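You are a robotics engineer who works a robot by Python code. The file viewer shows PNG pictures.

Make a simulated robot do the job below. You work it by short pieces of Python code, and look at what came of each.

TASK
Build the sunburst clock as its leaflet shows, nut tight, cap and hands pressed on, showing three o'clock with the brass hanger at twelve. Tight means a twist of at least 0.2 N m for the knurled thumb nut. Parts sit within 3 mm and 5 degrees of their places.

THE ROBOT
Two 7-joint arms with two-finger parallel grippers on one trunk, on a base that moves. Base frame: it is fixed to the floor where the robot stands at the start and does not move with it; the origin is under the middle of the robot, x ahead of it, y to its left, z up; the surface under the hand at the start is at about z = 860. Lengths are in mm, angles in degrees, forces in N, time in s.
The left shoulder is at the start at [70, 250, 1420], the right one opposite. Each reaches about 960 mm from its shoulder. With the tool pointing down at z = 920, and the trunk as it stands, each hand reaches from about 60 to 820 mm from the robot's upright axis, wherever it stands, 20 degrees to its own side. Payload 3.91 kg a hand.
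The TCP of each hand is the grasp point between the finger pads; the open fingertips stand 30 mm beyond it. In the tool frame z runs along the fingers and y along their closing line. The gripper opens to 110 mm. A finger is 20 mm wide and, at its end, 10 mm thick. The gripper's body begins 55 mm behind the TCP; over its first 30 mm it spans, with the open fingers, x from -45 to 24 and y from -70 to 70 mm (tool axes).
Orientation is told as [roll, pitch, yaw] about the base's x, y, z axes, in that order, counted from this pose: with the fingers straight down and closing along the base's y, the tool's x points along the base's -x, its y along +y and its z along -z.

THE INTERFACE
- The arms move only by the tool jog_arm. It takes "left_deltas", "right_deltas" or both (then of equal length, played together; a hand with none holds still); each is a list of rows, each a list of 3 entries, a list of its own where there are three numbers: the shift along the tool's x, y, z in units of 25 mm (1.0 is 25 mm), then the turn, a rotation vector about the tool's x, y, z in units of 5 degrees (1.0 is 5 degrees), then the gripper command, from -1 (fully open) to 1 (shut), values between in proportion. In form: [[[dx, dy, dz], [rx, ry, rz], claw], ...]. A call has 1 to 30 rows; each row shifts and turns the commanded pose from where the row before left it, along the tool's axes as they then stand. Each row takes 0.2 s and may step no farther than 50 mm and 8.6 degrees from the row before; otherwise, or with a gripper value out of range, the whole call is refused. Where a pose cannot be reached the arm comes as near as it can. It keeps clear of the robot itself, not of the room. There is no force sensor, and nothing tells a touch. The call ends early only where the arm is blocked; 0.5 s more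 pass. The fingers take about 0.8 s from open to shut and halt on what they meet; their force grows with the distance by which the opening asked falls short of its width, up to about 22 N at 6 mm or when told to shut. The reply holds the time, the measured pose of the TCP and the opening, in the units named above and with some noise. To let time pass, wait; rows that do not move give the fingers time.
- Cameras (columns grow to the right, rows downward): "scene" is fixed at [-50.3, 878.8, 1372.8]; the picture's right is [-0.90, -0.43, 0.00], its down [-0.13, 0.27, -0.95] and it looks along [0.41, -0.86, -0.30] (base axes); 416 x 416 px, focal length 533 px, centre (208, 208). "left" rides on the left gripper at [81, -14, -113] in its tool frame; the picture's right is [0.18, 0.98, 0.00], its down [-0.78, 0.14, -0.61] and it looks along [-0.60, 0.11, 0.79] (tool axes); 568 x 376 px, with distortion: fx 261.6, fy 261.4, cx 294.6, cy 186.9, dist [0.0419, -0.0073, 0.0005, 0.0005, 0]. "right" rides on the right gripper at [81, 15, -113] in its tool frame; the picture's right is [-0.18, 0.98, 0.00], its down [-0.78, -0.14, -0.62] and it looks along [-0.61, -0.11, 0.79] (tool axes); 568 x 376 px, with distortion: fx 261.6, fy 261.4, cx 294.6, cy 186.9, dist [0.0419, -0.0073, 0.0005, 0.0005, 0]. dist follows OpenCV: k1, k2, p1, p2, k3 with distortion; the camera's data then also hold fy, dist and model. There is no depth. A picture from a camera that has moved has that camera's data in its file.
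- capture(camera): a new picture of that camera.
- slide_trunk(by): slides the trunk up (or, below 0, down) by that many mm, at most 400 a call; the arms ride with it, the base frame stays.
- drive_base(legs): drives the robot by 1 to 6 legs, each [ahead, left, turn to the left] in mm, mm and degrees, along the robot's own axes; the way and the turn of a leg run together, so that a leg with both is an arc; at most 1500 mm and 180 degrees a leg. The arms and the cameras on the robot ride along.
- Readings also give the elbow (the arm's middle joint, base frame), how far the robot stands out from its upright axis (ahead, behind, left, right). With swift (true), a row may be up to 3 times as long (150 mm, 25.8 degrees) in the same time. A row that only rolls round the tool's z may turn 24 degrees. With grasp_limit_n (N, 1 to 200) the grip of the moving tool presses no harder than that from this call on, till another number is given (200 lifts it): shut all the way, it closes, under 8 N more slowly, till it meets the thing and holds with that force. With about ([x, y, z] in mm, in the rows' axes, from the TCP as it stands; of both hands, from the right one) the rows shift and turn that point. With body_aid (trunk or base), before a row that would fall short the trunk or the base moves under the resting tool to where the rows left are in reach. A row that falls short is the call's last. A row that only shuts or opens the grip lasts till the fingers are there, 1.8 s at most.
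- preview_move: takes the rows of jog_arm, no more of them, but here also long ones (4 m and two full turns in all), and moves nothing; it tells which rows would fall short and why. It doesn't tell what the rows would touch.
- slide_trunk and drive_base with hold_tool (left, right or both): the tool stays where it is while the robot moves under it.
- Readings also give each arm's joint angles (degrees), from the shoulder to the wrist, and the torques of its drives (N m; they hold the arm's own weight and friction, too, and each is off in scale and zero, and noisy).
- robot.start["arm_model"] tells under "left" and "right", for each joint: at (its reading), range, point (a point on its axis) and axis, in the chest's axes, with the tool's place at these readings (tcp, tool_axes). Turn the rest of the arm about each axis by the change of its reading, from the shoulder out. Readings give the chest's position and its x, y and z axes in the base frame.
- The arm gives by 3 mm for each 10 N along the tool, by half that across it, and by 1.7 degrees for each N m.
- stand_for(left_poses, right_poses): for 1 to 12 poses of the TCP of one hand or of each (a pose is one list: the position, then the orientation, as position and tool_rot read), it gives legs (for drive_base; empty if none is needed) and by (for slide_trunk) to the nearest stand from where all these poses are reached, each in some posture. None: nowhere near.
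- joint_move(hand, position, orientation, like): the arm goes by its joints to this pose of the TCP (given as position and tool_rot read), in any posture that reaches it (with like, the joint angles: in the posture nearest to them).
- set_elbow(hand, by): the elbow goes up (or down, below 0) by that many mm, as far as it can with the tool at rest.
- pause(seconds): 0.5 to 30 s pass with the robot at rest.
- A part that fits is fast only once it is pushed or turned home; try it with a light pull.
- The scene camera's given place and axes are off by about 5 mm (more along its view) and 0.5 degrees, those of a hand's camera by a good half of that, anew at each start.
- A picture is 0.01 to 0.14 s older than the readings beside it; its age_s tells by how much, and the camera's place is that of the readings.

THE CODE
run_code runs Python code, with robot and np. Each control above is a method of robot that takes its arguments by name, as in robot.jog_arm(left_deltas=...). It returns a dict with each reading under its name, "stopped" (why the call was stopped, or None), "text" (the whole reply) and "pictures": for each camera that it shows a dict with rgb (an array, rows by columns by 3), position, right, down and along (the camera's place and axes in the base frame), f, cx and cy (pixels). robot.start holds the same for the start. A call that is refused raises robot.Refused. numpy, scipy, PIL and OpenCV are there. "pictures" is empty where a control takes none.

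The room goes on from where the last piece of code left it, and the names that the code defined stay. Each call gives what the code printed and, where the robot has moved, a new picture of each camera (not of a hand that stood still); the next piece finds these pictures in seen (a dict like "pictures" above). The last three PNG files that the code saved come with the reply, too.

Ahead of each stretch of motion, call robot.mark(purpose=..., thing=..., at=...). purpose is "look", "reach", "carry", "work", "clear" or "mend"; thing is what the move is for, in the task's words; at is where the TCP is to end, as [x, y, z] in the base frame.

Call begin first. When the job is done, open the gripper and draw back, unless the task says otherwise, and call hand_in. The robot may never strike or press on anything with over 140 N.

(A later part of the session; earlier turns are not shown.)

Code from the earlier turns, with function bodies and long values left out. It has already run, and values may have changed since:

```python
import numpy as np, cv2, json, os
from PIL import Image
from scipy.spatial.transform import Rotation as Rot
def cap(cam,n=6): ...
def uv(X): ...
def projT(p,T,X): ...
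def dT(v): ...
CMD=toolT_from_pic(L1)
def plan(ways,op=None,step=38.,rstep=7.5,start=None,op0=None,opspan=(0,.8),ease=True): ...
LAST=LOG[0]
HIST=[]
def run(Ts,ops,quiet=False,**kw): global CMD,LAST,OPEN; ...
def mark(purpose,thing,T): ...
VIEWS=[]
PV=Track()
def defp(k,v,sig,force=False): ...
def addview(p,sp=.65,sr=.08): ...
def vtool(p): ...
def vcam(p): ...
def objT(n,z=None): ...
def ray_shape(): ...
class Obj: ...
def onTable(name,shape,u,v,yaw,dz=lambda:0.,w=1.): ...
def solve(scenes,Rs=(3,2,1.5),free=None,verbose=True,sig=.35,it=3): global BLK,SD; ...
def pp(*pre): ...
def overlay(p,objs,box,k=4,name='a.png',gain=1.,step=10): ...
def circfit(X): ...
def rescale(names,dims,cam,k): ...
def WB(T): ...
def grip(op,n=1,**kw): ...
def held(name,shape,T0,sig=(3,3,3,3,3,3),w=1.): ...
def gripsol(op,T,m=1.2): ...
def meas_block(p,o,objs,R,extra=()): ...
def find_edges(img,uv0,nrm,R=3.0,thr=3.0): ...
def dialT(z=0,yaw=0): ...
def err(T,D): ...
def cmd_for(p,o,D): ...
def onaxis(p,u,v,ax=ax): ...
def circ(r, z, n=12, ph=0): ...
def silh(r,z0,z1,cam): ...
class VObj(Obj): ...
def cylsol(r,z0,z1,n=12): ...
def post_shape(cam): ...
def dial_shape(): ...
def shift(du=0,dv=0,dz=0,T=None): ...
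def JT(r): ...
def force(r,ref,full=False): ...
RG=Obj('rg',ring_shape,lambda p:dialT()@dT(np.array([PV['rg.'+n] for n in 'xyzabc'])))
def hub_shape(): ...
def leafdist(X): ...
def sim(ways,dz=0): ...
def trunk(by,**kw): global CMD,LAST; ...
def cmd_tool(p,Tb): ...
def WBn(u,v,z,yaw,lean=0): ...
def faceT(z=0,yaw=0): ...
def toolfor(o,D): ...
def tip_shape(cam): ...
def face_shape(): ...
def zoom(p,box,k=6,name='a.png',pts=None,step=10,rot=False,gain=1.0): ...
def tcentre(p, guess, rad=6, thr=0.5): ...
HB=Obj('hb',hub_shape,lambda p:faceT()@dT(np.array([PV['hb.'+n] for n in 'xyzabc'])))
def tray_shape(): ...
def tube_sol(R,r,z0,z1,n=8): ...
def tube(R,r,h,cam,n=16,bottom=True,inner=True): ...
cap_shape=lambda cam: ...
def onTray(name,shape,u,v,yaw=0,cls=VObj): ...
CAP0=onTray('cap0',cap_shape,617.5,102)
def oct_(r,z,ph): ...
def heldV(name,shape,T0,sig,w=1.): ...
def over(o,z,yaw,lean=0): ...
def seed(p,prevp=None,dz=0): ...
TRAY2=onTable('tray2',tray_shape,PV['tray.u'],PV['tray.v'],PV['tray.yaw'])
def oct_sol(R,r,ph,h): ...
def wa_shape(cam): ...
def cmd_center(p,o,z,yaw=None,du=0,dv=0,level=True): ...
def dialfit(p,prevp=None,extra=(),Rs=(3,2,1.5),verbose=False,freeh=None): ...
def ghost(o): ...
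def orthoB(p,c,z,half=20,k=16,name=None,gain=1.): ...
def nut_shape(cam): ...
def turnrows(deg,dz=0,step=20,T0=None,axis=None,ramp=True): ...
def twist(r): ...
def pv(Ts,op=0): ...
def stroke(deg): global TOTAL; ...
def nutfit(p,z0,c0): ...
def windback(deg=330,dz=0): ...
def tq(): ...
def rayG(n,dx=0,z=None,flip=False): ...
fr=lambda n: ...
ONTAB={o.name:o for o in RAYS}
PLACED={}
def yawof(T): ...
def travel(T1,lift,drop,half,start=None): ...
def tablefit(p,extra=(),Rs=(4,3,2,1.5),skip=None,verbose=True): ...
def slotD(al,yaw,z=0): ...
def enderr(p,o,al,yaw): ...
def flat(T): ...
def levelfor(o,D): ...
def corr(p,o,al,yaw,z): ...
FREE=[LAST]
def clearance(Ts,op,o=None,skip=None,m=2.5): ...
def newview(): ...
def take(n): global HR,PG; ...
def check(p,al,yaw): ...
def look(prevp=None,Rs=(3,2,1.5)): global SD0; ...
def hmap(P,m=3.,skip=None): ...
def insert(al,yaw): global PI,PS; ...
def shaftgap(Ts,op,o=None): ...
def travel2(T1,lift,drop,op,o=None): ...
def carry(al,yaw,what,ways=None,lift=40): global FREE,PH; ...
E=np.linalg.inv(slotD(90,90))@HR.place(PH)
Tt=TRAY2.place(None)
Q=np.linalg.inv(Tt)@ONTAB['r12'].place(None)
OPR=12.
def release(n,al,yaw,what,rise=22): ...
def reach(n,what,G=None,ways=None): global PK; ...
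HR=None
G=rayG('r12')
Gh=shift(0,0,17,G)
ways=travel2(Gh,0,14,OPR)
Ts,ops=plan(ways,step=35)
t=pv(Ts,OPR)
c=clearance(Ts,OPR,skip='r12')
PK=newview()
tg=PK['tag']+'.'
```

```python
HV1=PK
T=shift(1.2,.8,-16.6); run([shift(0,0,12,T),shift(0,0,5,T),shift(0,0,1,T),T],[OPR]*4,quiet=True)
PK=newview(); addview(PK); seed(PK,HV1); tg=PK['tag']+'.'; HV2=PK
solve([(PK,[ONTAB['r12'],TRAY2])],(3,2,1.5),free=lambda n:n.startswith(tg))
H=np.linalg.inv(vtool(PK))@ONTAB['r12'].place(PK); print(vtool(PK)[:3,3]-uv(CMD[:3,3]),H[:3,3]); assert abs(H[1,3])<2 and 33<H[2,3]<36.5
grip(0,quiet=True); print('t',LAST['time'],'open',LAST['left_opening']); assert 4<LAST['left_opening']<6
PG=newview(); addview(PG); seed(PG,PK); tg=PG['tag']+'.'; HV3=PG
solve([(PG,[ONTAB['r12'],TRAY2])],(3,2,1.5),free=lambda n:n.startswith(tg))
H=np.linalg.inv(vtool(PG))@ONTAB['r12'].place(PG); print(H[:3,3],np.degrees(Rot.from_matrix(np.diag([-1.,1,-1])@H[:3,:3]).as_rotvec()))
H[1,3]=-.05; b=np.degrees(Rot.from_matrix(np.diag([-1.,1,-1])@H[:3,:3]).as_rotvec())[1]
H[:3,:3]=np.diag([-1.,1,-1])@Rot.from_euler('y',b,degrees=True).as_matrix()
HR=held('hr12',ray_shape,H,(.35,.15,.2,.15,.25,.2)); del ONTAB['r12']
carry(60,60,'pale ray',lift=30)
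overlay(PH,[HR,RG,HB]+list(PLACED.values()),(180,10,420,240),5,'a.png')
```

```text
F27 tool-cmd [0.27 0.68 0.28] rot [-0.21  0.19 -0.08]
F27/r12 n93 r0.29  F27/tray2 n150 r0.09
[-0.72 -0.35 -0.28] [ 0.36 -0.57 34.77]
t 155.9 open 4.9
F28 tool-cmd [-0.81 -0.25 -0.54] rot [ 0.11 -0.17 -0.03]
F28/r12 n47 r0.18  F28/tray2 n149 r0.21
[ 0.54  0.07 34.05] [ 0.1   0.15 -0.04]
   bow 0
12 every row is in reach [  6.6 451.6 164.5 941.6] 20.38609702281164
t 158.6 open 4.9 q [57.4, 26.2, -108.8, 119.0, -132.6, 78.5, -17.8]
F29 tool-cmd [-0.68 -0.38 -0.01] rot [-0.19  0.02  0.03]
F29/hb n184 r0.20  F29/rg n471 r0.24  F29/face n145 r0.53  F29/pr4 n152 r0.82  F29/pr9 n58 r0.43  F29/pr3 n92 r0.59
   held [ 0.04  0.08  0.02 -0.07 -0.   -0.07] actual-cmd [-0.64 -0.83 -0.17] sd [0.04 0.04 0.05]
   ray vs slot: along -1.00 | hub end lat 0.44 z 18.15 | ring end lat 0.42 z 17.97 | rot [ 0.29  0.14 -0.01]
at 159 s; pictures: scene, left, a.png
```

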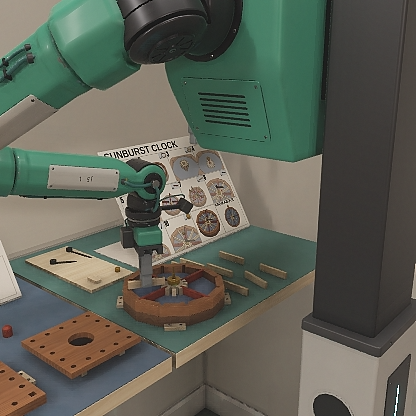

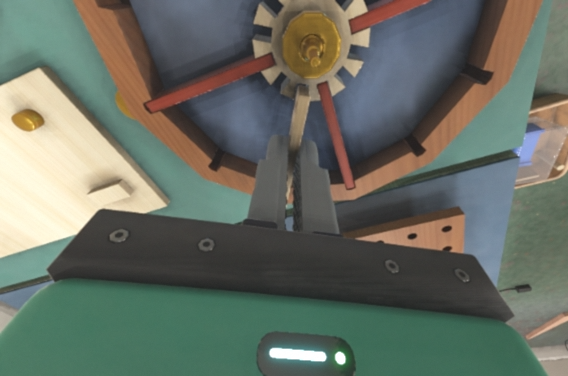

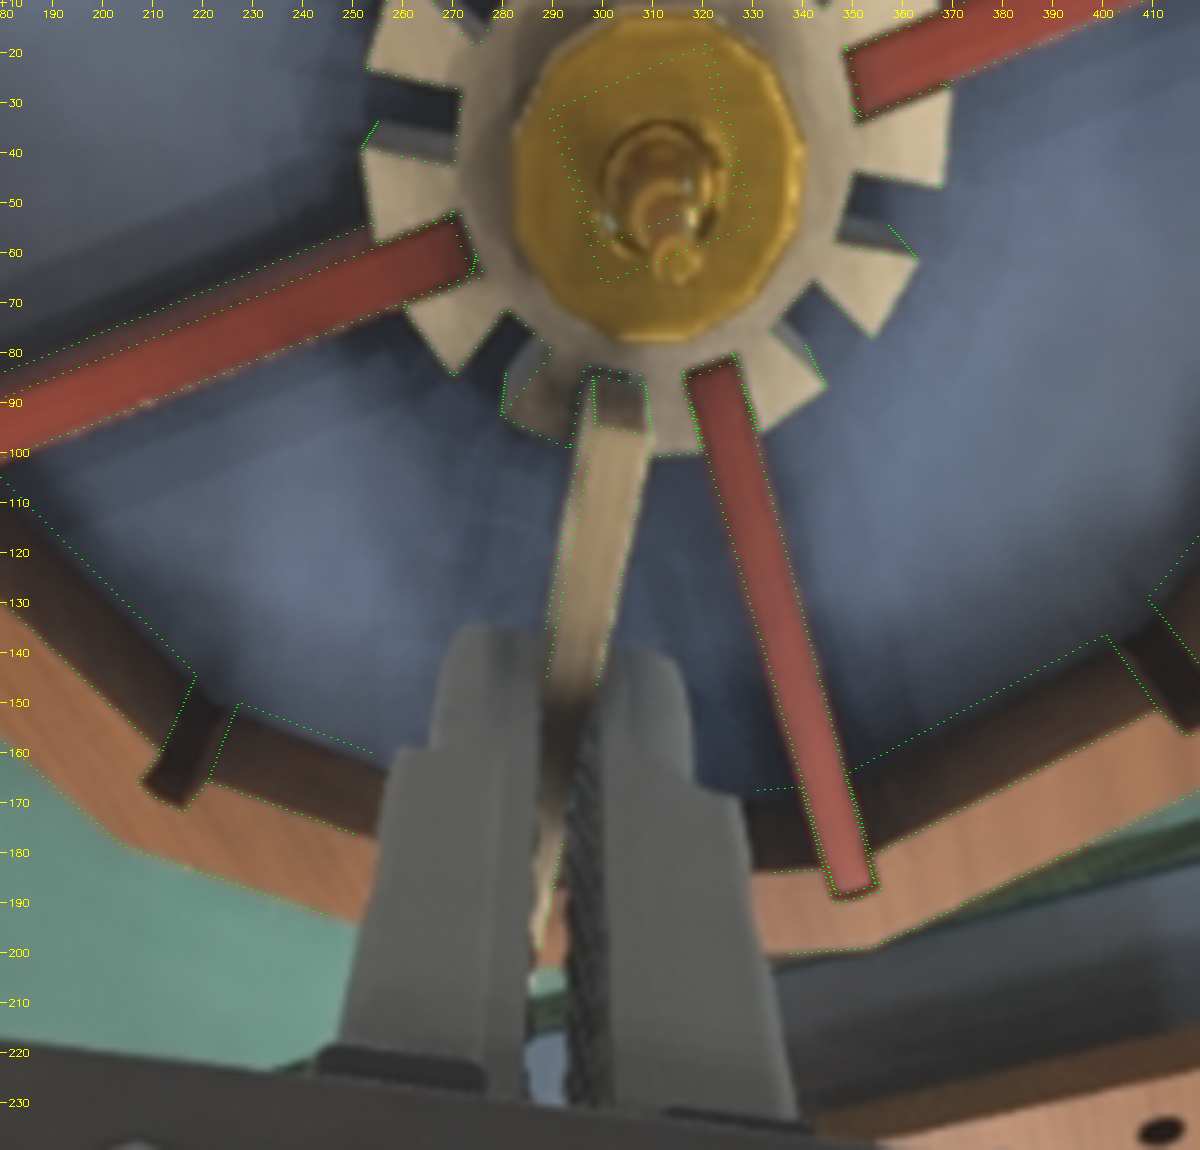

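```python
insert(60,60)
overlay(PS,[HR,RG,HB]+list(PLACED.values()),(180,10,420,240),4,'a.png')
```

```text
F30 tool-cmd [-0.27  0.24 -0.11] rot [-0.16  0.02  0.05]
F30/hb n194 r0.18  F30/rg n492 r0.22  F30/face n156 r0.63  F30/pr4 n155 r0.58  F30/pr9 n55 r0.65  F30/pr3 n93 r0.56
   held [-0.08  0.07  0.03 -0.08  0.15 -0.05] actual-cmd [-0.82 -0.78  0.04] sd [0.03 0.03 0.05]
   ray vs slot: along -0.19 | hub end lat 0.22 z 13.12 | ring end lat 0.06 z 12.70 | rot [ 0.22  0.33 -0.12]
   force [-0.13  0.07  0.31]
F31 tool-cmd [ 0.23 -0.51  1.29] rot [-0.19 -0.04  0.09]
F31/hb n228 r0.23  F31/rg n529 r0.26  F31/face n173 r0.66  F31/pr4 n166 r0.60  F31/pr9 n67 r0.75  F31/pr3 n96 r0.53
   held [ 0.22  0.06  0.05 -0.07  0.06 -0.03] actual-cmd [-0.65 -0.66  1.48] sd [0.03 0.03 0.04]
   ray vs slot: along 0.30 | hub end lat 0.08 z 0.82 | ring end lat -0.08 z 0.50 | rot [ 0.17  0.24 -0.13]
t 160.6    force [-0.65  1.12  4.73]
Traceback (most recent call last):
  File "code106", line 1, in <module>
    insert(60,60)
    ~~~~~~^^^^^^^
  File "code98", line 9, in insert
    PS=look(PI); E=check(PS,al,yaw); print('t',LAST['time'],'   force',f); assert E[2,3]<.5
                                                                                  ^^^^^^^^^
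AssertionError
at 161 s; pictures: scene, left
```

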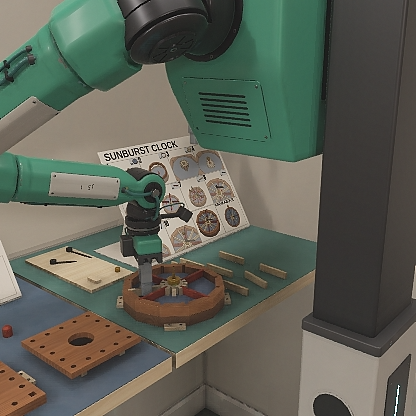

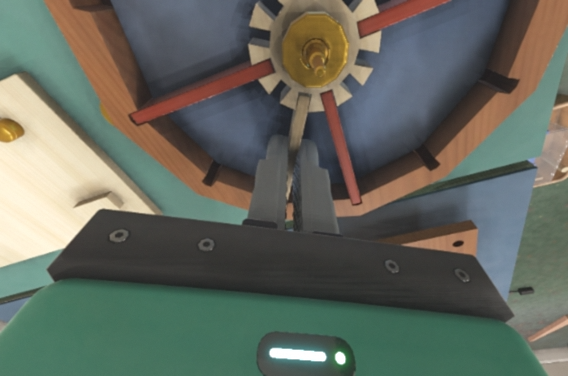

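```python
def insert(al,yaw):
    global PI,PS
    e=err(HR.place(PH),slotD(al,yaw)); assert abs(e[5])<.4 and e[2]>16.5, e
    T=corr(PH,HR,al,yaw,12.7); h=CMD[2,3]-T[2,3]
    run([shift(0,0,h*.88,T),shift(0,0,h*.62,T),shift(0,0,h*.29,T),T],[0]*4,quiet=True); f=force(LAST,FREE)[0]; ref=LAST
    PI=look(PH); E=check(PI,al,yaw); print('   force',f)
    assert f[2]<4.5 and E[2,3]<13.6 and abs(PV[HR.name+'.b'])<.5 and abs(PV[HR.name+'.x'])<.6
    T=shift(0,0,-E[2,3]-.7)
    run([shift(0,0,8.5,T),shift(0,0,3.5,T),shift(0,0,.8,T),T],[0]*4,quiet=True); f=force(LAST,[ref])[0]
    PS=look(PI); E=check(PS,al,yaw); print('t',LAST['time'],'   force',f); assert E[2,3]<1.1 and f[2]<10
release('r12',60,60,'pale ray'); HR=None
reach('r1','pale ray'); take('r1'); carry(30,30,'pale ray')
overlay(PH,[HR,RG,HB]+list(PLACED.values()),(180,10,420,240),4,'a.png')
```

```text
t 162.1 open 11.8
   bow 0
11 every row is in reach [  8.2 452.4 164.6 940.6]
t 165.5 q [62.7, -2.2, -114.0, 87.1, -118.6, 68.5, -79.0]
F32 tool-cmd [-0.06 -0.24 -0.51] rot [-0.2  -0.2  -0.18]
F32/r1 n112 r0.45  F32/r2 n104 r0.52  F32/r5 n146 r0.24  F32/r6 n128 r0.15  F32/rg n383 r0.36  F32/pr4 n94 r0.44
    F32 actual-cmd [-0.81 -0.35 -0.84] sd [0.04 0.03 0.04]
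   ray in tool [-0.67  0.21 33.81]
t 166.0 open 5.2
F33 tool-cmd [-0.09 -0.27  0.19] rot [-0.21 -0.08 -0.2 ]
    F33 actual-cmd [-0.23 -0.55 -0.72] sd [0.04 0.03 0.04]
   in tool [-0.14  0.37 33.93] [-0.3   0.16 -0.29]
   bow 0
9 every row is in reach [  6.1 472.1 142.6 941. ] 18.497561471770293
t 168.3 open 5.2 q [63.7, 21.6, -113.2, 115.2, -127.8, 73.7, -45.6]
F34 tool-cmd [0.54 1.09 0.22] rot [-0.07  0.12 -0.18]
F34/hb n184 r0.21  F34/rg n466 r0.23  F34/face n150 r0.56  F34/pr7 n15 r1.26  F34/pr4 n126 r0.40  F34/pr9 n6 r1.75  F34/pr3 n114 r0.87  F34/pr12 n91 r0.30
   held [ 0.32  0.11  0.1  -0.1   0.2  -0.03] actual-cmd [-0.17  0.25  0.17] sd [0.04 0.04 0.05]
   ray vs slot: along 0.20 | hub end lat 0.39 z 18.80 | ring end lat 0.46 z 18.14 | rot [-0.07  0.51  0.05]
at 168 s; pictures: scene, left, a.png
```

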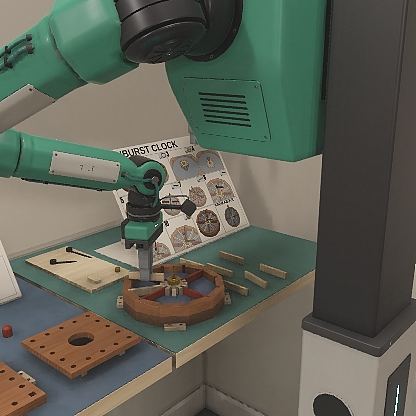

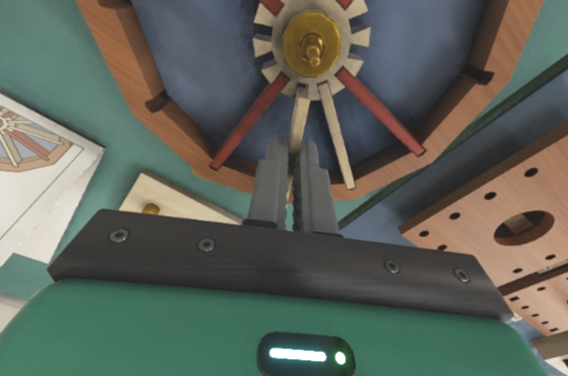

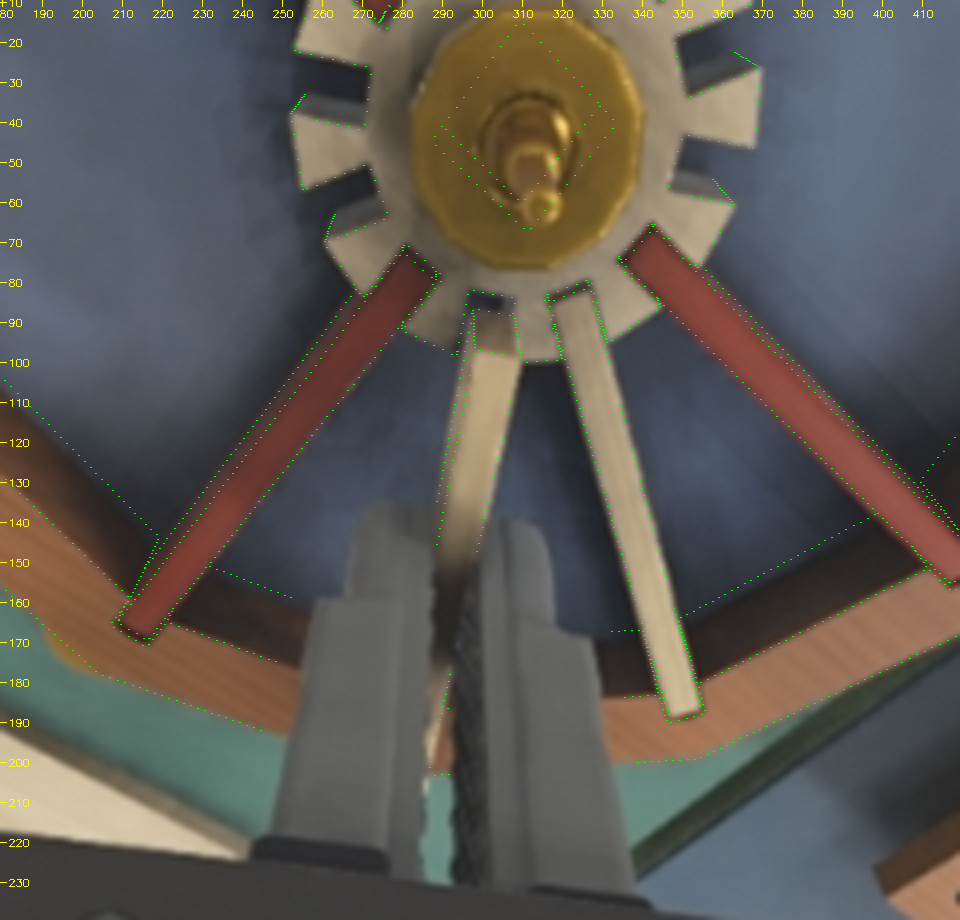

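```python
o=Obj('r1',ray_shape,lambda p:objT('r1',PV['zt']))
a=overlay(PK,[o],(270,75,330,225),8,None); b=overlay(PG,[HR],(270,75,330,225),8,None); c=overlay(PH,[HR,HB],(270,75,330,225),8,None)
d=zoom(PH,(270,75,330,225),8,None)
Image.fromarray(np.hstack([a,b,c,d])).save('a.png'); print(HR.rel()[:3,3])
```

```text
[-0.45  0.06 33.83]
at 168 s; pictures: a.png
```

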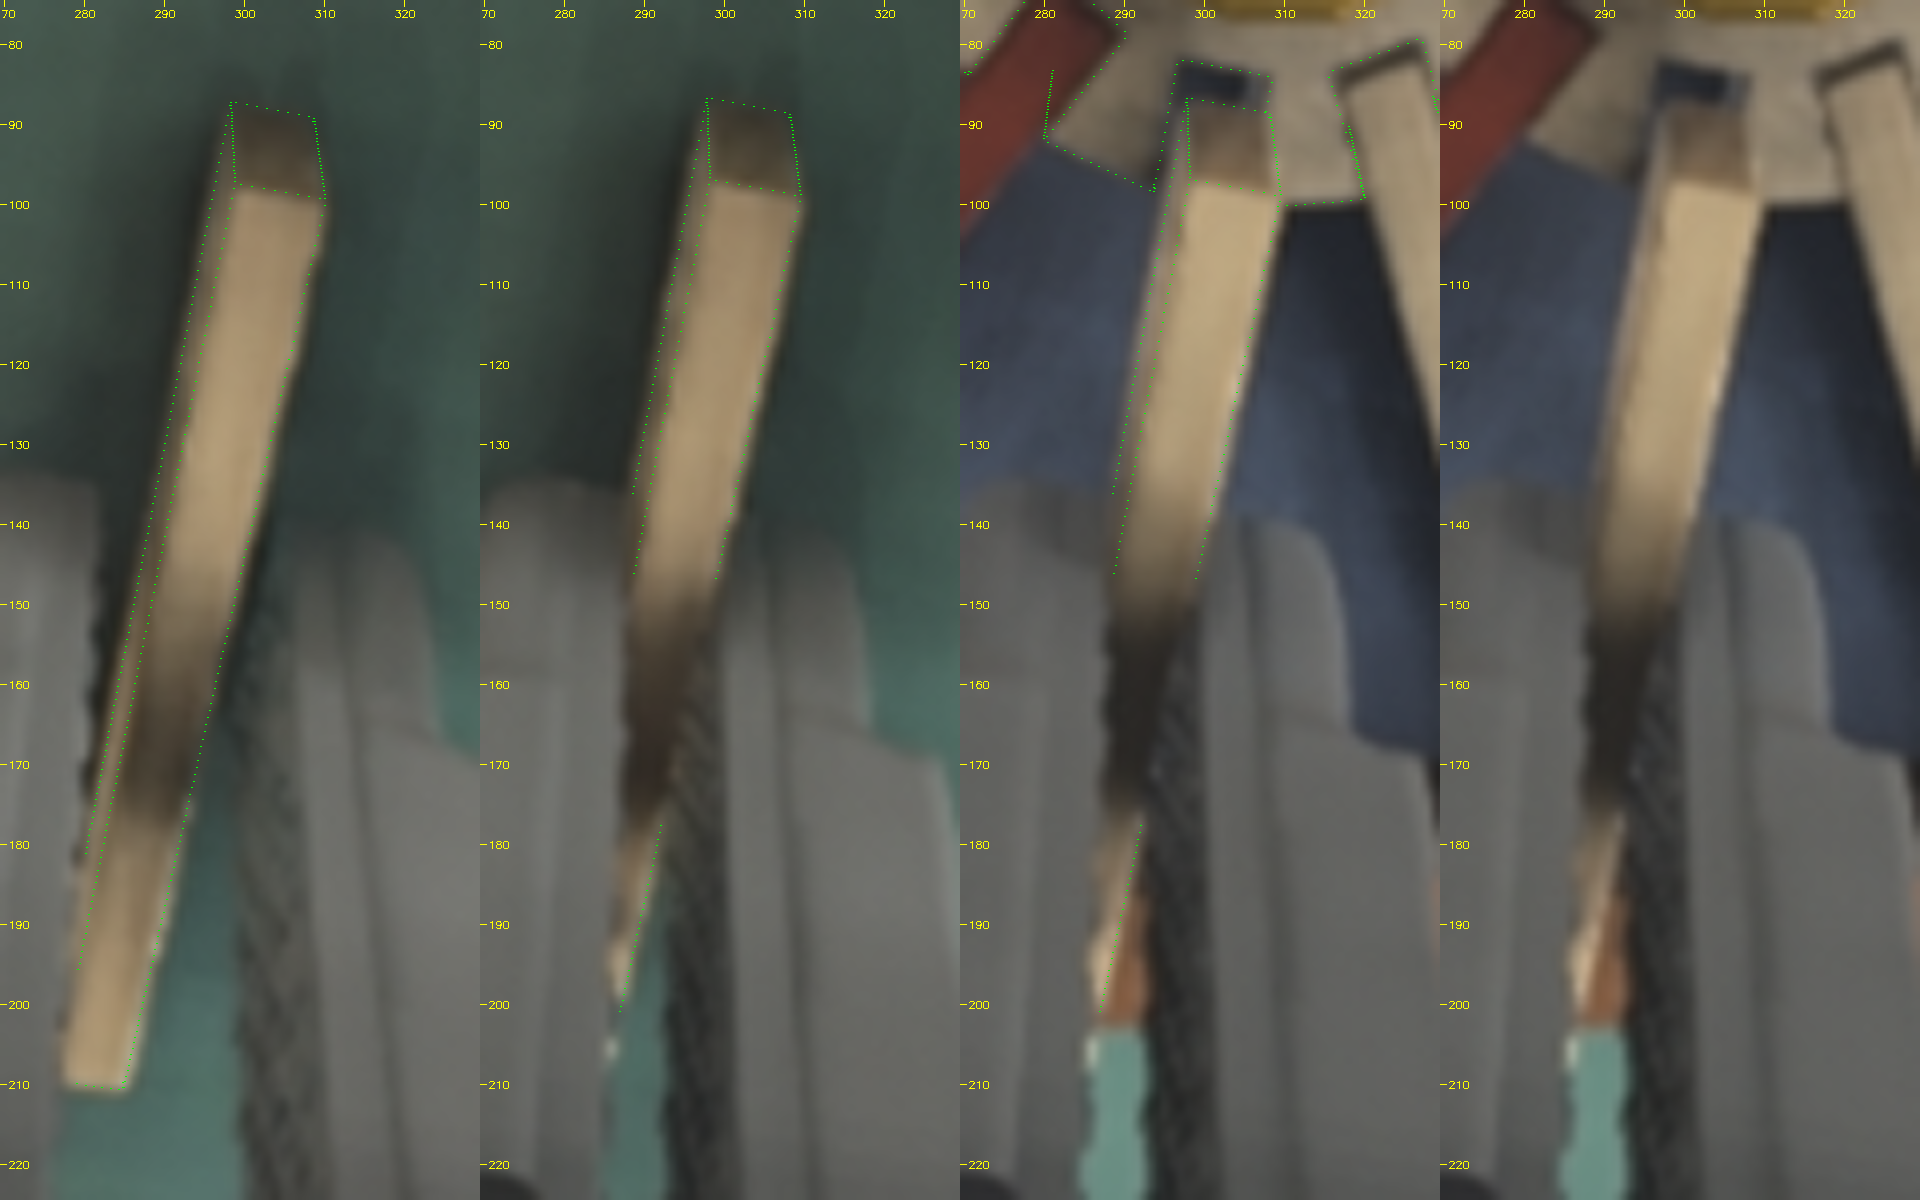

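```python
def insert(al,yaw):
    global PI,PS
    e=err(HR.place(PH),slotD(al,yaw)); assert abs(e[5])<.4 and e[2]>16.5, e
    T=corr(PH,HR,al,yaw,12.7); h=CMD[2,3]-T[2,3]; b0,x0=PV[HR.name+'.b'],PV[HR.name+'.x']
    run([shift(0,0,h*.88,T),shift(0,0,h*.62,T),shift(0,0,h*.29,T),T],[0]*4,quiet=True); f=force(LAST,FREE)[0]; ref=LAST
    PI=look(PH); E=check(PI,al,yaw); print('   force',f)
    assert f[2]<4.5 and E[2,3]<13.6 and abs(PV[HR.name+'.b']-b0)<.3 and abs(PV[HR.name+'.x']-x0)<.45
    T=shift(0,0,-E[2,3]-.6)
    run([shift(0,0,8.5,T),shift(0,0,3.5,T),shift(0,0,.8,T),T],[0]*4,quiet=True); f=force(LAST,[ref])[0]
    PS=look(PI); E=check(PS,al,yaw); print('t',LAST['time'],'   force',f); assert E[2,3]<1.1 and f[2]<10
insert(30,30)
overlay(PS,[HR,RG,HB]+list(PLACED.values()),(180,10,420,240),4,'a.png')
```

```text
F35 tool-cmd [0.69 0.12 0.33] rot [-0.13  0.13 -0.16]
F35/hb n201 r0.20  F35/rg n482 r0.24  F35/face n149 r0.53  F35/pr7 n16 r1.56  F35/pr4 n128 r0.48  F35/pr9 n10 r1.94  F35/pr3 n109 r0.93  F35/pr12 n92 r0.33
   held [ 0.21  0.14  0.09 -0.09  0.28 -0.05] actual-cmd [-0.31 -0.08  0.32] sd [0.04 0.03 0.05]
   ray vs slot: along -0.40 | hub end lat -0.17 z 13.24 | ring end lat -0.12 z 12.45 | rot [-0.    0.6   0.04]
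   force [0.02 1.16 1.02]
F36 tool-cmd [ 0.56 -1.31  0.89] rot [-0.05 -0.   -0.14]
F36/hb n233 r0.23  F36/rg n522 r0.27  F36/face n158 r0.55  F36/pr7 n22 r1.74  F36/pr4 n136 r0.53  F36/pr9 n16 r2.11  F36/pr3 n130 r1.07  F36/pr12 n96 r0.34
   held [ 0.5   0.09  0.13 -0.06  0.25  0.01] actual-cmd [-0.47 -0.2   0.85] sd [0.02 0.02 0.04]
   ray vs slot: along -0.24 | hub end lat -0.30 z 0.27 | ring end lat -0.14 z -0.34 | rot [0.02 0.47 0.12]
t 170.6    force [0.47 0.35 1.81]
at 171 s; pictures: scene, left, a.png
```

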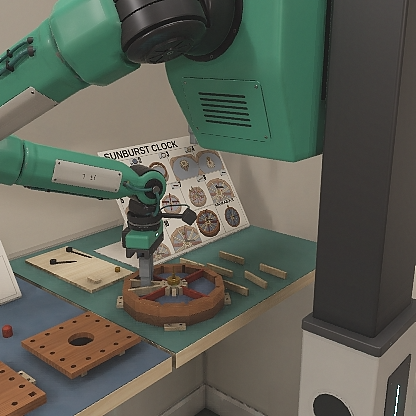

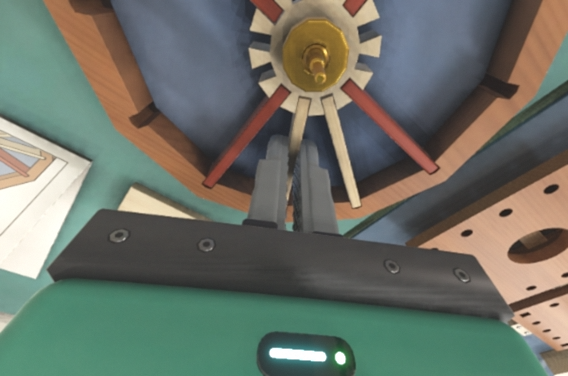

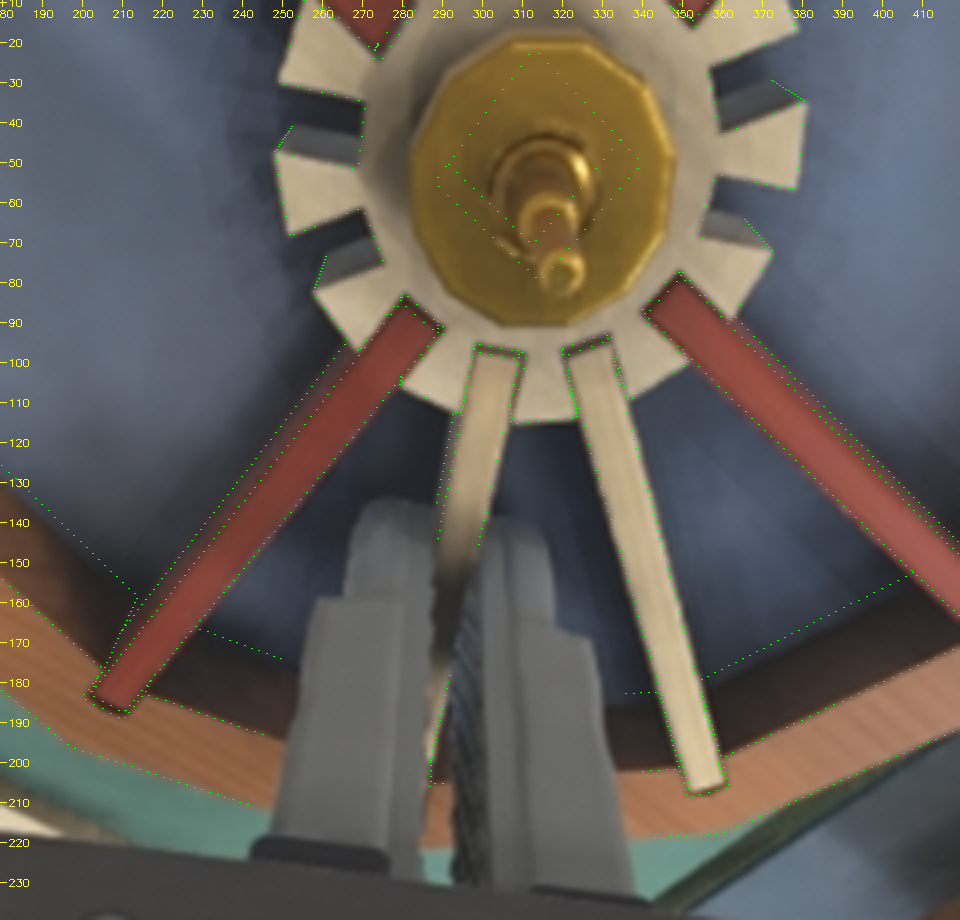

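```python
release('r1',30,30,'pale ray'); HR=None
reach('r2','pale ray'); take('r2'); carry(330,-30,'pale ray')
a=overlay(PH,[HR,RG,HB]+list(PLACED.values()),(200,10,400,240),4,None)
Image.fromarray(a).save('a.png')
insert(330,-30)
overlay(PS,[HR,RG,HB]+list(PLACED.values()),(200,10,400,240),4,'b.png')
```

```text
t 172.1 open 11.9
   bow 0
9 every row is in reach [  7.9 472.2 141.9 940.3]
t 174.3 q [61.9, -6.1, -113.3, 83.0, -117.4, 69.2, -77.9]
F37 tool-cmd [-0.47 -0.11  0.62] rot [-0.24 -0.09 -0.31]
F37/r2 n110 r0.59  F37/r5 n170 r0.14  F37/r6 n106 r0.52  F37/rg n366 r0.43  F37/pr7 n14 r0.53  F37/pr4 n21 r0.43
    F37 actual-cmd [-0.83 -0.58  0.11] sd [0.04 0.04 0.05]
   ray in tool [-0.77  0.32 34.76]
t 174.9 open 5.0
F38 tool-cmd [-0.2   0.33  0.94] rot [-0.28  0.07  0.21]
    F38 actual-cmd [-0.77 -0.14  0.16] sd [0.04 0.04 0.05]
   in tool [-0.77 -0.15 34.81] [-0.45  0.    0.08]
   bow 0
8 every row is in reach [  6.  471.6  85.5 941.9] 20.14888488227
t 177.0 open 5.0 q [71.8, 9.1, -120.8, 109.9, -121.1, 66.8, -97.5]
F39 tool-cmd [ 0.73 -0.37  1.01] rot [ 0.1  -0.19  0.01]
F39/hb n180 r0.18  F39/rg n461 r0.22  F39/face n148 r0.44  F39/pr7 n150 r0.53  F39/pr4 n91 r0.41  F39/pr3 n60 r1.36  F39/pr12 n160 r0.27  F39/pr1 n124 r0.48
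   held [ 0.33  0.06  0.09 -0.09  0.11 -0.01] actual-cmd [0.19 0.27 0.94] sd [0.04 0.04 0.05]
   ray vs slot: along 0.47 | hub end lat 0.35 z 19.18 | ring end lat 0.22 z 19.28 | rot [-0.27 -0.07 -0.1 ]
F40 tool-cmd [0.17 0.72 2.02] rot [ 0.08 -0.2   0.01]
F40/hb n196 r0.19  F40/rg n478 r0.23  F40/face n154 r0.46  F40/pr7 n154 r0.47  F40/pr4 n131 r0.75  F40/pr3 n78 r1.41  F40/pr12 n166 r0.32  F40/pr1 n134 r0.66
   held [ 0.42  0.08  0.11 -0.07  0.21 -0.03] actual-cmd [-0.48  0.8   1.1 ] sd [0.03 0.03 0.05]
   ray vs slot: along -0.76 | hub end lat 0.21 z 12.90 | ring end lat 0.07 z 12.87 | rot [-0.23  0.02 -0.11]
   force [-0.15 -0.23  1.  ]
F41 tool-cmd [1.17 0.2  2.12] rot [ 0.12 -0.02  0.02]
F41/hb n233 r0.18  F41/rg n507 r0.25  F41/face n163 r0.41  F41/pr7 n166 r0.57  F41/pr4 n96 r0.60  F41/pr3 n94 r1.34  F41/pr12 n178 r0.35  F41/pr1 n141 r0.37
   held [ 0.64  0.03  0.15 -0.06  0.31 -0.01] actual-cmd [-0.46  0.52  1.65] sd [0.02 0.02 0.04]
   ray vs slot: along -0.48 | hub end lat -0.11 z 0.18 | ring end lat -0.14 z -0.21 | rot [-0.18  0.3  -0.02]
t 179.0    force [-0.28  1.28  4.59]
at 179 s; pictures: scene, left, a.png, b.png
```

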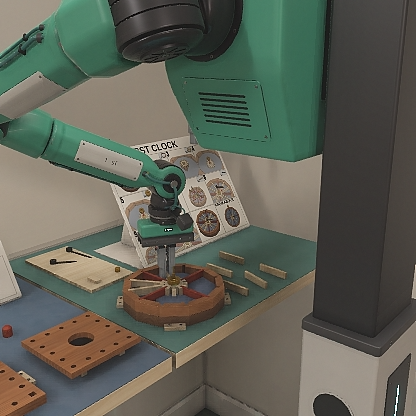

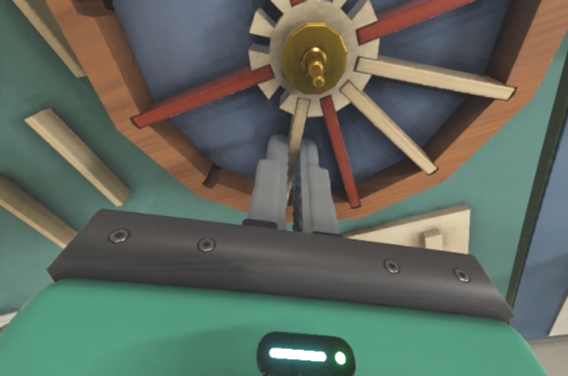

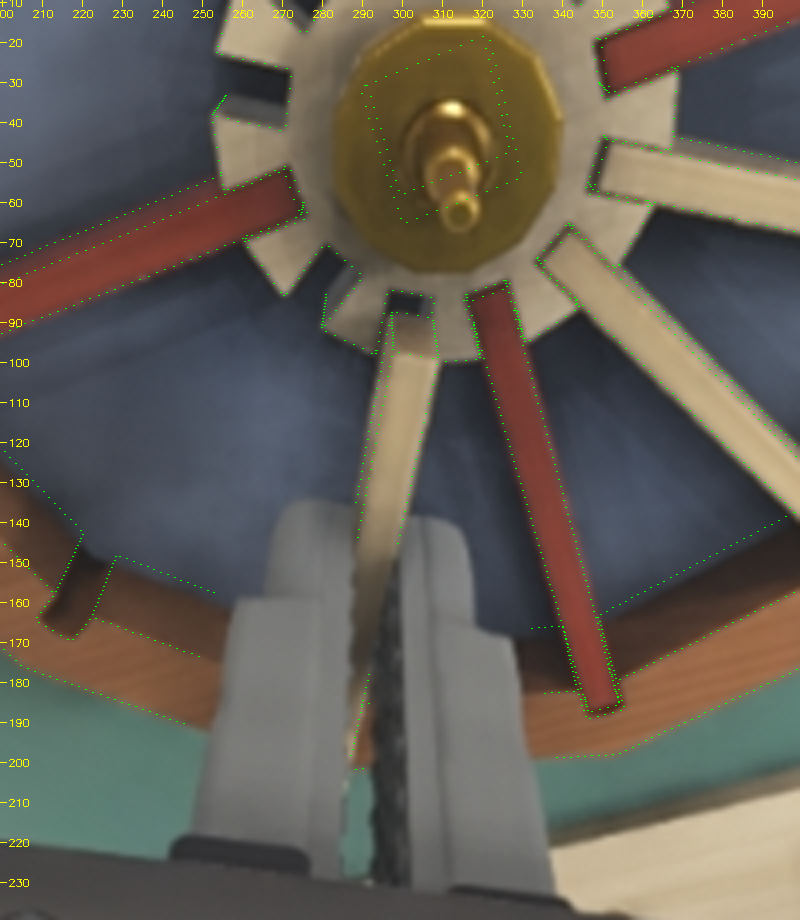

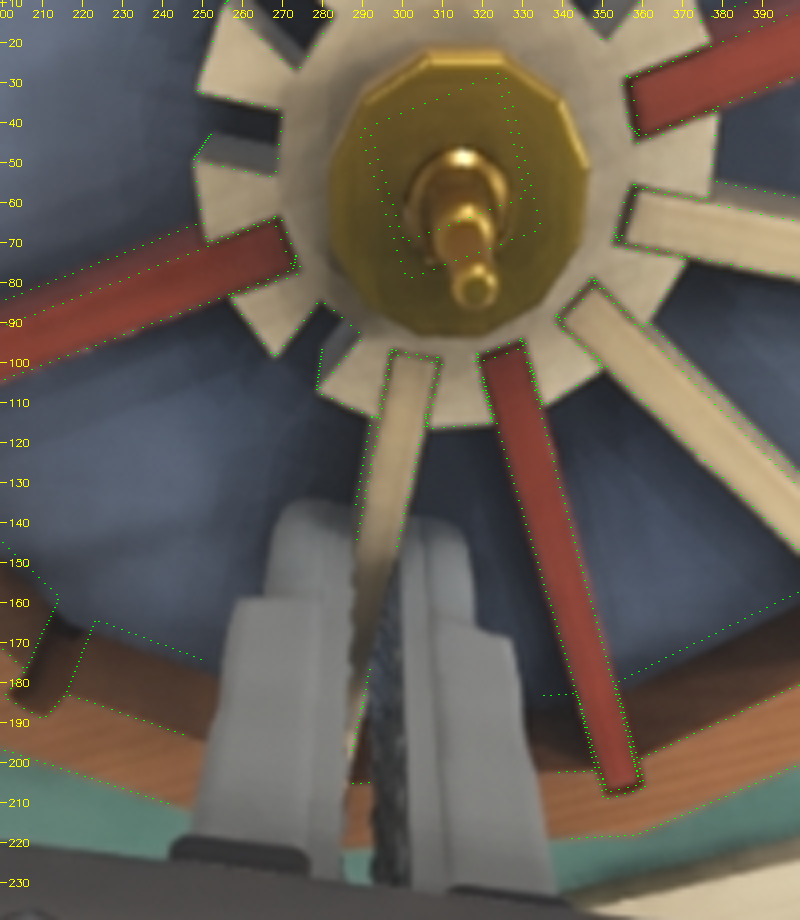

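```python
release('r2',330,-30,'pale ray'); HR=None
reach('r5','pale ray'); take('r5'); carry(300,-60,'pale ray')
overlay(PH,[HR,RG,HB]+list(PLACED.values()),(200,10,400,240),4,'a.png')
insert(300,-60)
overlay(PS,[HR,RG,HB]+list(PLACED.values()),(200,10,400,240),4,'b.png')
```

```text
t 180.7 open 12.0
   bow 0
10 every row is in reach [  8.  470.9  85.  940.5]
t 183.1 q [58.3, -19.8, -113.8, 70.7, -115.7, 70.3, -79.0]
F42 tool-cmd [-0.05 -0.28  0.62] rot [0.06 0.09 0.27]
F42/r5 n126 r0.46  F42/r6 n188 r0.22  F42/rg n29 r0.23
    F42 actual-cmd [-0.51 -1.08  0.68] sd [0.08 0.07 0.15]
   ray in tool [-0.54  1.11 35.33]
t 183.6 open 4.7
F43 tool-cmd [-0.39  0.4   1.21] rot [-0.    0.22 -0.25]
    F43 actual-cmd [-0.45 -0.73  0.81] sd [0.1  0.13 0.21]
   in tool [-0.57  0.7  35.45] [-0.05 -0.2  -0.34]
   bow 0
12 every row is in reach [  6.3 450.8  64.6 943. ] 20.048570778723082
t 186.3 open 4.7 q [74.0, 3.4, -124.3, 109.5, -119.8, 64.3, -121.7]
F44 tool-cmd [-0.2  -0.13  1.05] rot [ 0.11 -0.07  0.04]
F44/hb n181 r0.19  F44/rg n458 r0.19  F44/face n150 r0.39  F44/pr7 n127 r0.48  F44/pr4 n104 r0.35  F44/pr9 n16 r1.63  F44/pr3 n8 r1.64  F44/pr12 n67 r0.51  F44/pr1 n157 r0.45  F44/pr2 n92 r0.35
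   held [-0.15  0.04 -0.01 -0.07 -0.17  0.03] actual-cmd [0.01 0.84 0.6 ] sd [0.04 0.04 0.05]
   ray vs slot: along -0.87 | hub end lat 0.36 z 18.54 | ring end lat 0.44 z 19.03 | rot [-0.19 -0.37  0.06]
F45 tool-cmd [-0.13  0.85  0.27] rot [ 0.14 -0.03 -0.12]
F45/hb n191 r0.17  F45/rg n474 r0.19  F45/face n155 r0.38  F45/pr7 n129 r0.41  F45/pr4 n107 r0.32  F45/pr9 n16 r1.31  F45/pr3 n9 r1.73  F45/pr12 n69 r0.57  F45/pr1 n166 r0.52  F45/pr2 n92 r0.32
   held [-0.13  0.03 -0.01 -0.06 -0.06 -0.02] actual-cmd [0.09 1.1  0.93] sd [0.04 0.03 0.05]
   ray vs slot: along -0.18 | hub end lat 0.13 z 12.88 | ring end lat 0.24 z 13.20 | rot [-0.2  -0.24  0.08]
   force [-0.34  0.04 -0.01]
F46 tool-cmd [ 0.23 -0.12  1.49] rot [-0.03  0.03 -0.06]
F46/hb n223 r0.23  F46/rg n506 r0.21  F46/face n169 r0.51  F46/pr7 n139 r0.43  F46/pr4 n129 r0.56  F46/pr9 n19 r1.74  F46/pr3 n12 r1.94  F46/pr12 n79 r0.58  F46/pr1 n179 r0.41  F46/pr2 n96 r0.29
   held [ 0.12  0.05  0.04 -0.05  0.07 -0.04] actual-cmd [0.05 0.54 1.4 ] sd [0.02 0.02 0.04]
   ray vs slot: along 0.48 | hub end lat -0.08 z -0.07 | ring end lat -0.01 z -0.07 | rot [-0.09 -0.    0.06]
t 188.5    force [0.66 0.8  2.63]
at 188 s; pictures: scene, left, a.png, b.png
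```

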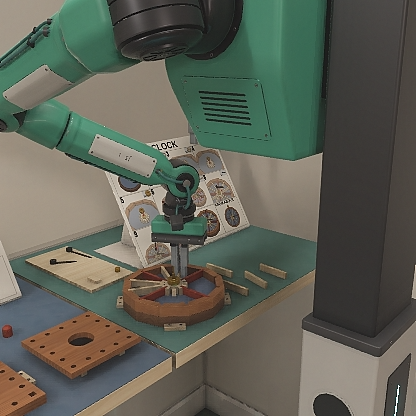

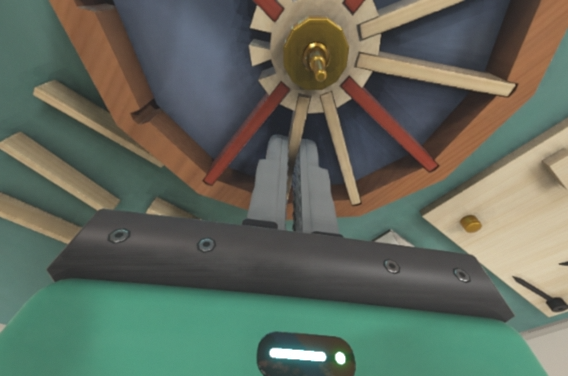

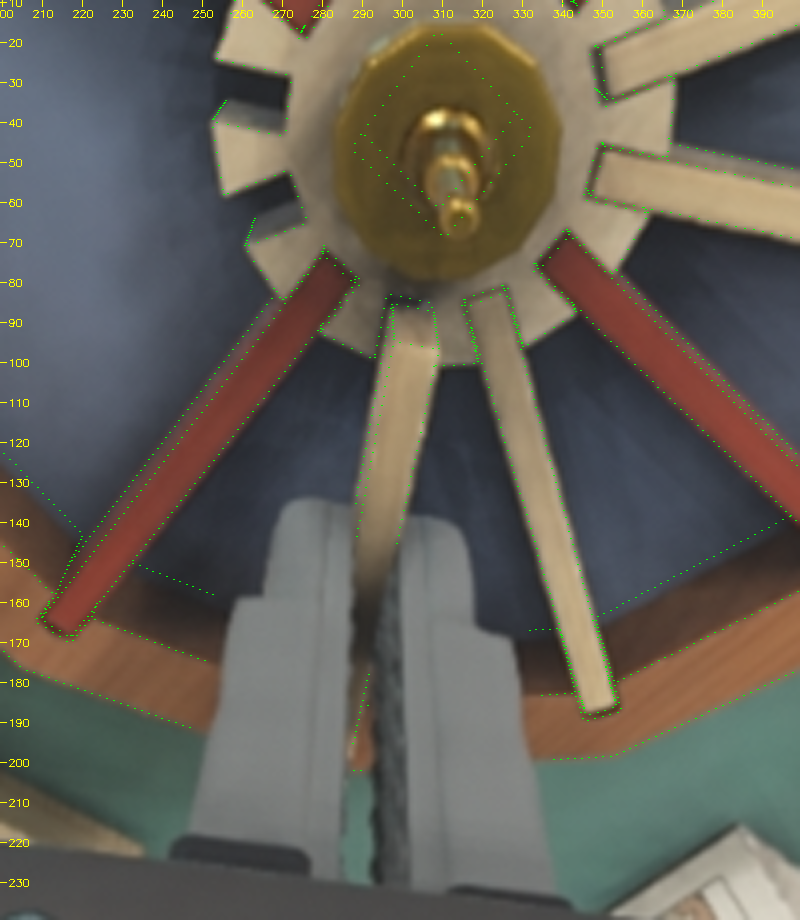

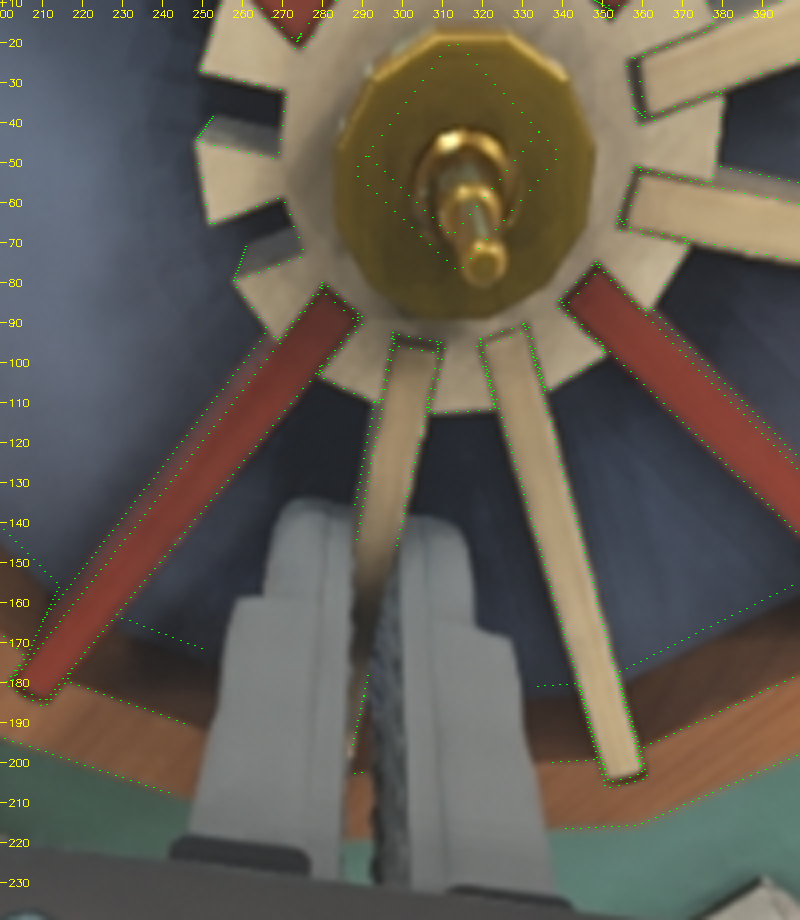

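```python
release('r5',300,-60,'pale ray'); HR=None
reach('r6','pale ray'); take('r6'); carry(240,60,'pale ray')
overlay(PH,[HR,RG,HB]+list(PLACED.values()),(200,40,400,240),4,'a.png')
insert(240,60)
overlay(PS,[HR,RG,HB]+list(PLACED.values()),(200,40,400,240),4,'b.png')
```

```text
t 190.0 open 11.7
   bow 0
11 every row is in reach [  9.  450.9  63.2 941.5]
t 192.5 q [58.6, -9.1, -115.0, 87.3, -121.9, 72.0, -71.4]
F47 tool-cmd [1.16 0.22 0.43] rot [-0.17  0.1   0.02]
F47/r6 n113 r0.47  F47/r8 n158 r0.39  F47/r10 n62 r0.43  F47/rg n317 r0.30  F47/hb n4 r0.56  F47/pr7 n110 r0.34  F47/pr4 n62 r0.36  F47/pr2 n70 r0.13  F47/pr5 n121 r0.42
    F47 actual-cmd [ 0.09 -0.32  0.26] sd [0.06 0.04 0.1 ]
   ray in tool [ 0.03  0.18 34.91]
t 193.1 open 5.0
F48 tool-cmd [1.13 0.33 0.58] rot [-0.19  0.14  0.02]
    F48 actual-cmd [ 0.11 -0.22  0.44] sd [0.06 0.05 0.1 ]
   in tool [ 0.02  0.07 35.08] [-0.24 -0.14  0.03]
   bow 0
12 every row is in reach [  7.1 393.5  64.2 943.2] 19.98928641005024
t 196.0 open 5.0 q [51.9, 10.3, -108.0, 114.3, -134.4, 86.2, -8.1]
F49 tool-cmd [ 0.07 -0.01  0.34] rot [-0.09 -0.04  0.08]
F49/rg n476 r0.32  F49/face n46 r1.48  F49/pr7 n81 r0.32  F49/pr4 n9 r0.45  F49/pr9 n67 r0.51  F49/pr2 n103 r0.20  F49/pr5 n113 r0.34
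   held [-0.39 -0.   -0.06 -0.06 -0.21  0.04] actual-cmd [-0.6  -0.63  1.09] sd [0.05 0.07 0.07]
   ray vs slot: along -1.15 | hub end lat 0.29 z 19.54 | ring end lat 0.27 z 18.91 | rot [ 0.05 -0.48  0.02]
F50 tool-cmd [-0.11 -0.38  0.8 ] rot [-0.1  -0.08  0.15]
F50/rg n498 r0.33  F50/face n48 r1.19  F50/pr7 n79 r0.27  F50/pr4 n4 r0.61  F50/pr9 n69 r0.56  F50/pr2 n101 r0.25  F50/pr5 n115 r0.35
   held [-0.41  0.01 -0.07 -0.05 -0.13  0.02] actual-cmd [-0.49 -0.68  0.85] sd [0.05 0.06 0.07]
   ray vs slot: along 0.03 | hub end lat -0.08 z 12.76 | ring end lat -0.07 z 12.16 | rot [ 0.12 -0.46 -0.01]
   force [-1.19 -0.4   1.44]
F51 tool-cmd [ 0.54 -0.52  3.1 ] rot [-0.09  0.01  0.13]
F51/rg n513 r0.31  F51/face n38 r1.04  F51/pr7 n82 r0.27  F51/pr9 n69 r0.78  F51/pr2 n62 r0.21  F51/pr5 n121 r0.48
   held [-0.15 -0.01 -0.03 -0.05 -0.07  0.01] actual-cmd [-0.43 -0.66  3.16] sd [0.04 0.05 0.07]
   ray vs slot: along 0.27 | hub end lat -0.17 z 1.95 | ring end lat -0.10 z 1.56 | rot [ 0.12 -0.29 -0.05]
t 197.8    force [0.06 2.78 9.82]
Traceback (most recent call last):
  File "code112", line 4, in <module>
    insert(240,60)
    ~~~~~~^^^^^^^^
  File "code109", line 10, in insert
    PS=look(PI); E=check(PS,al,yaw); print('t',LAST['time'],'   force',f); assert E[2,3]<1.1 and f[2]<10
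                                                                                  ^^^^^^^^^^^^^^^^^^^^^^
AssertionError
at 198 s; pictures: scene, left, a.png
```

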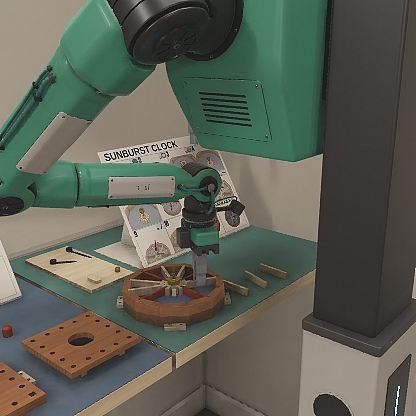

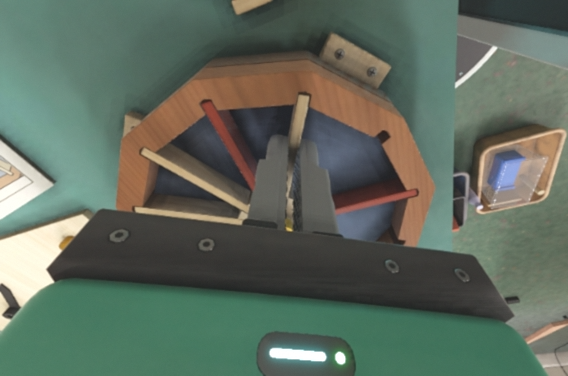

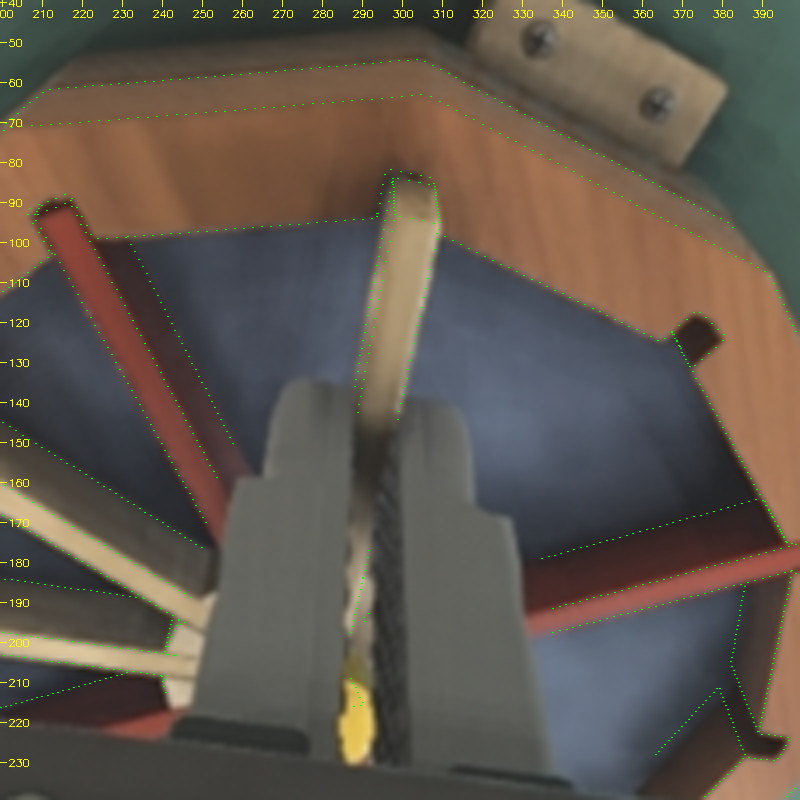

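```python
a=overlay(PS,[HR,RG,HB]+list(PLACED.values()),(260,70,340,235),7,None); b=zoom(PS,(260,70,340,235),7,None,gain=1.3); c=zoom(PI,(260,70,340,235),7,None,gain=1.3)
Image.fromarray(np.hstack([a,b,c])).save('a.png')
S6=cap('scene',8); zoom(S6,(110,220,260,330),8,'b.png')
for h in HIST[-4:]: print(uv(h['cmd'][:3,3]),uv(h['read'][:3,3]-h['cmd'][:3,3]),h['r']['left_joint torques'],h['r']['chest position'],h['r']['left_opening'])
r=robot.capture(camera='left'); print(r['text'][:900])
```

```text
[442.87 -59.29 892.52] [1.06 0.59 0.18] [18.11, -8.7, 8.73, 4.97, 0.31, 0.26, -0.21] [162.6, 66.1, 1421.3] 5.0
[393.49  64.35 938.58] [ 0.02 -1.09  0.92] [15.59, -4.58, 7.05, 7.88, 0.26, 0.22, -0.16] [163.2, 67.2, 1419.0] 5.0
[394.3   65.21 932.06] [-0.04 -0.18  0.94] [15.51, -3.62, 7.2, 6.98, 0.11, 0.36, -0.22] [162.9, 67.1, 1419.0] 5.0
[394.3   65.21 919.  ] [ 0.35 -0.08  2.5 ] [14.2, -2.97, 5.47, 4.51, -0.02, -0.16, -0.25] [161.1, 67.2, 1419.6] 5.0
taken
at 198 s; pictures: a.png, b.png
```

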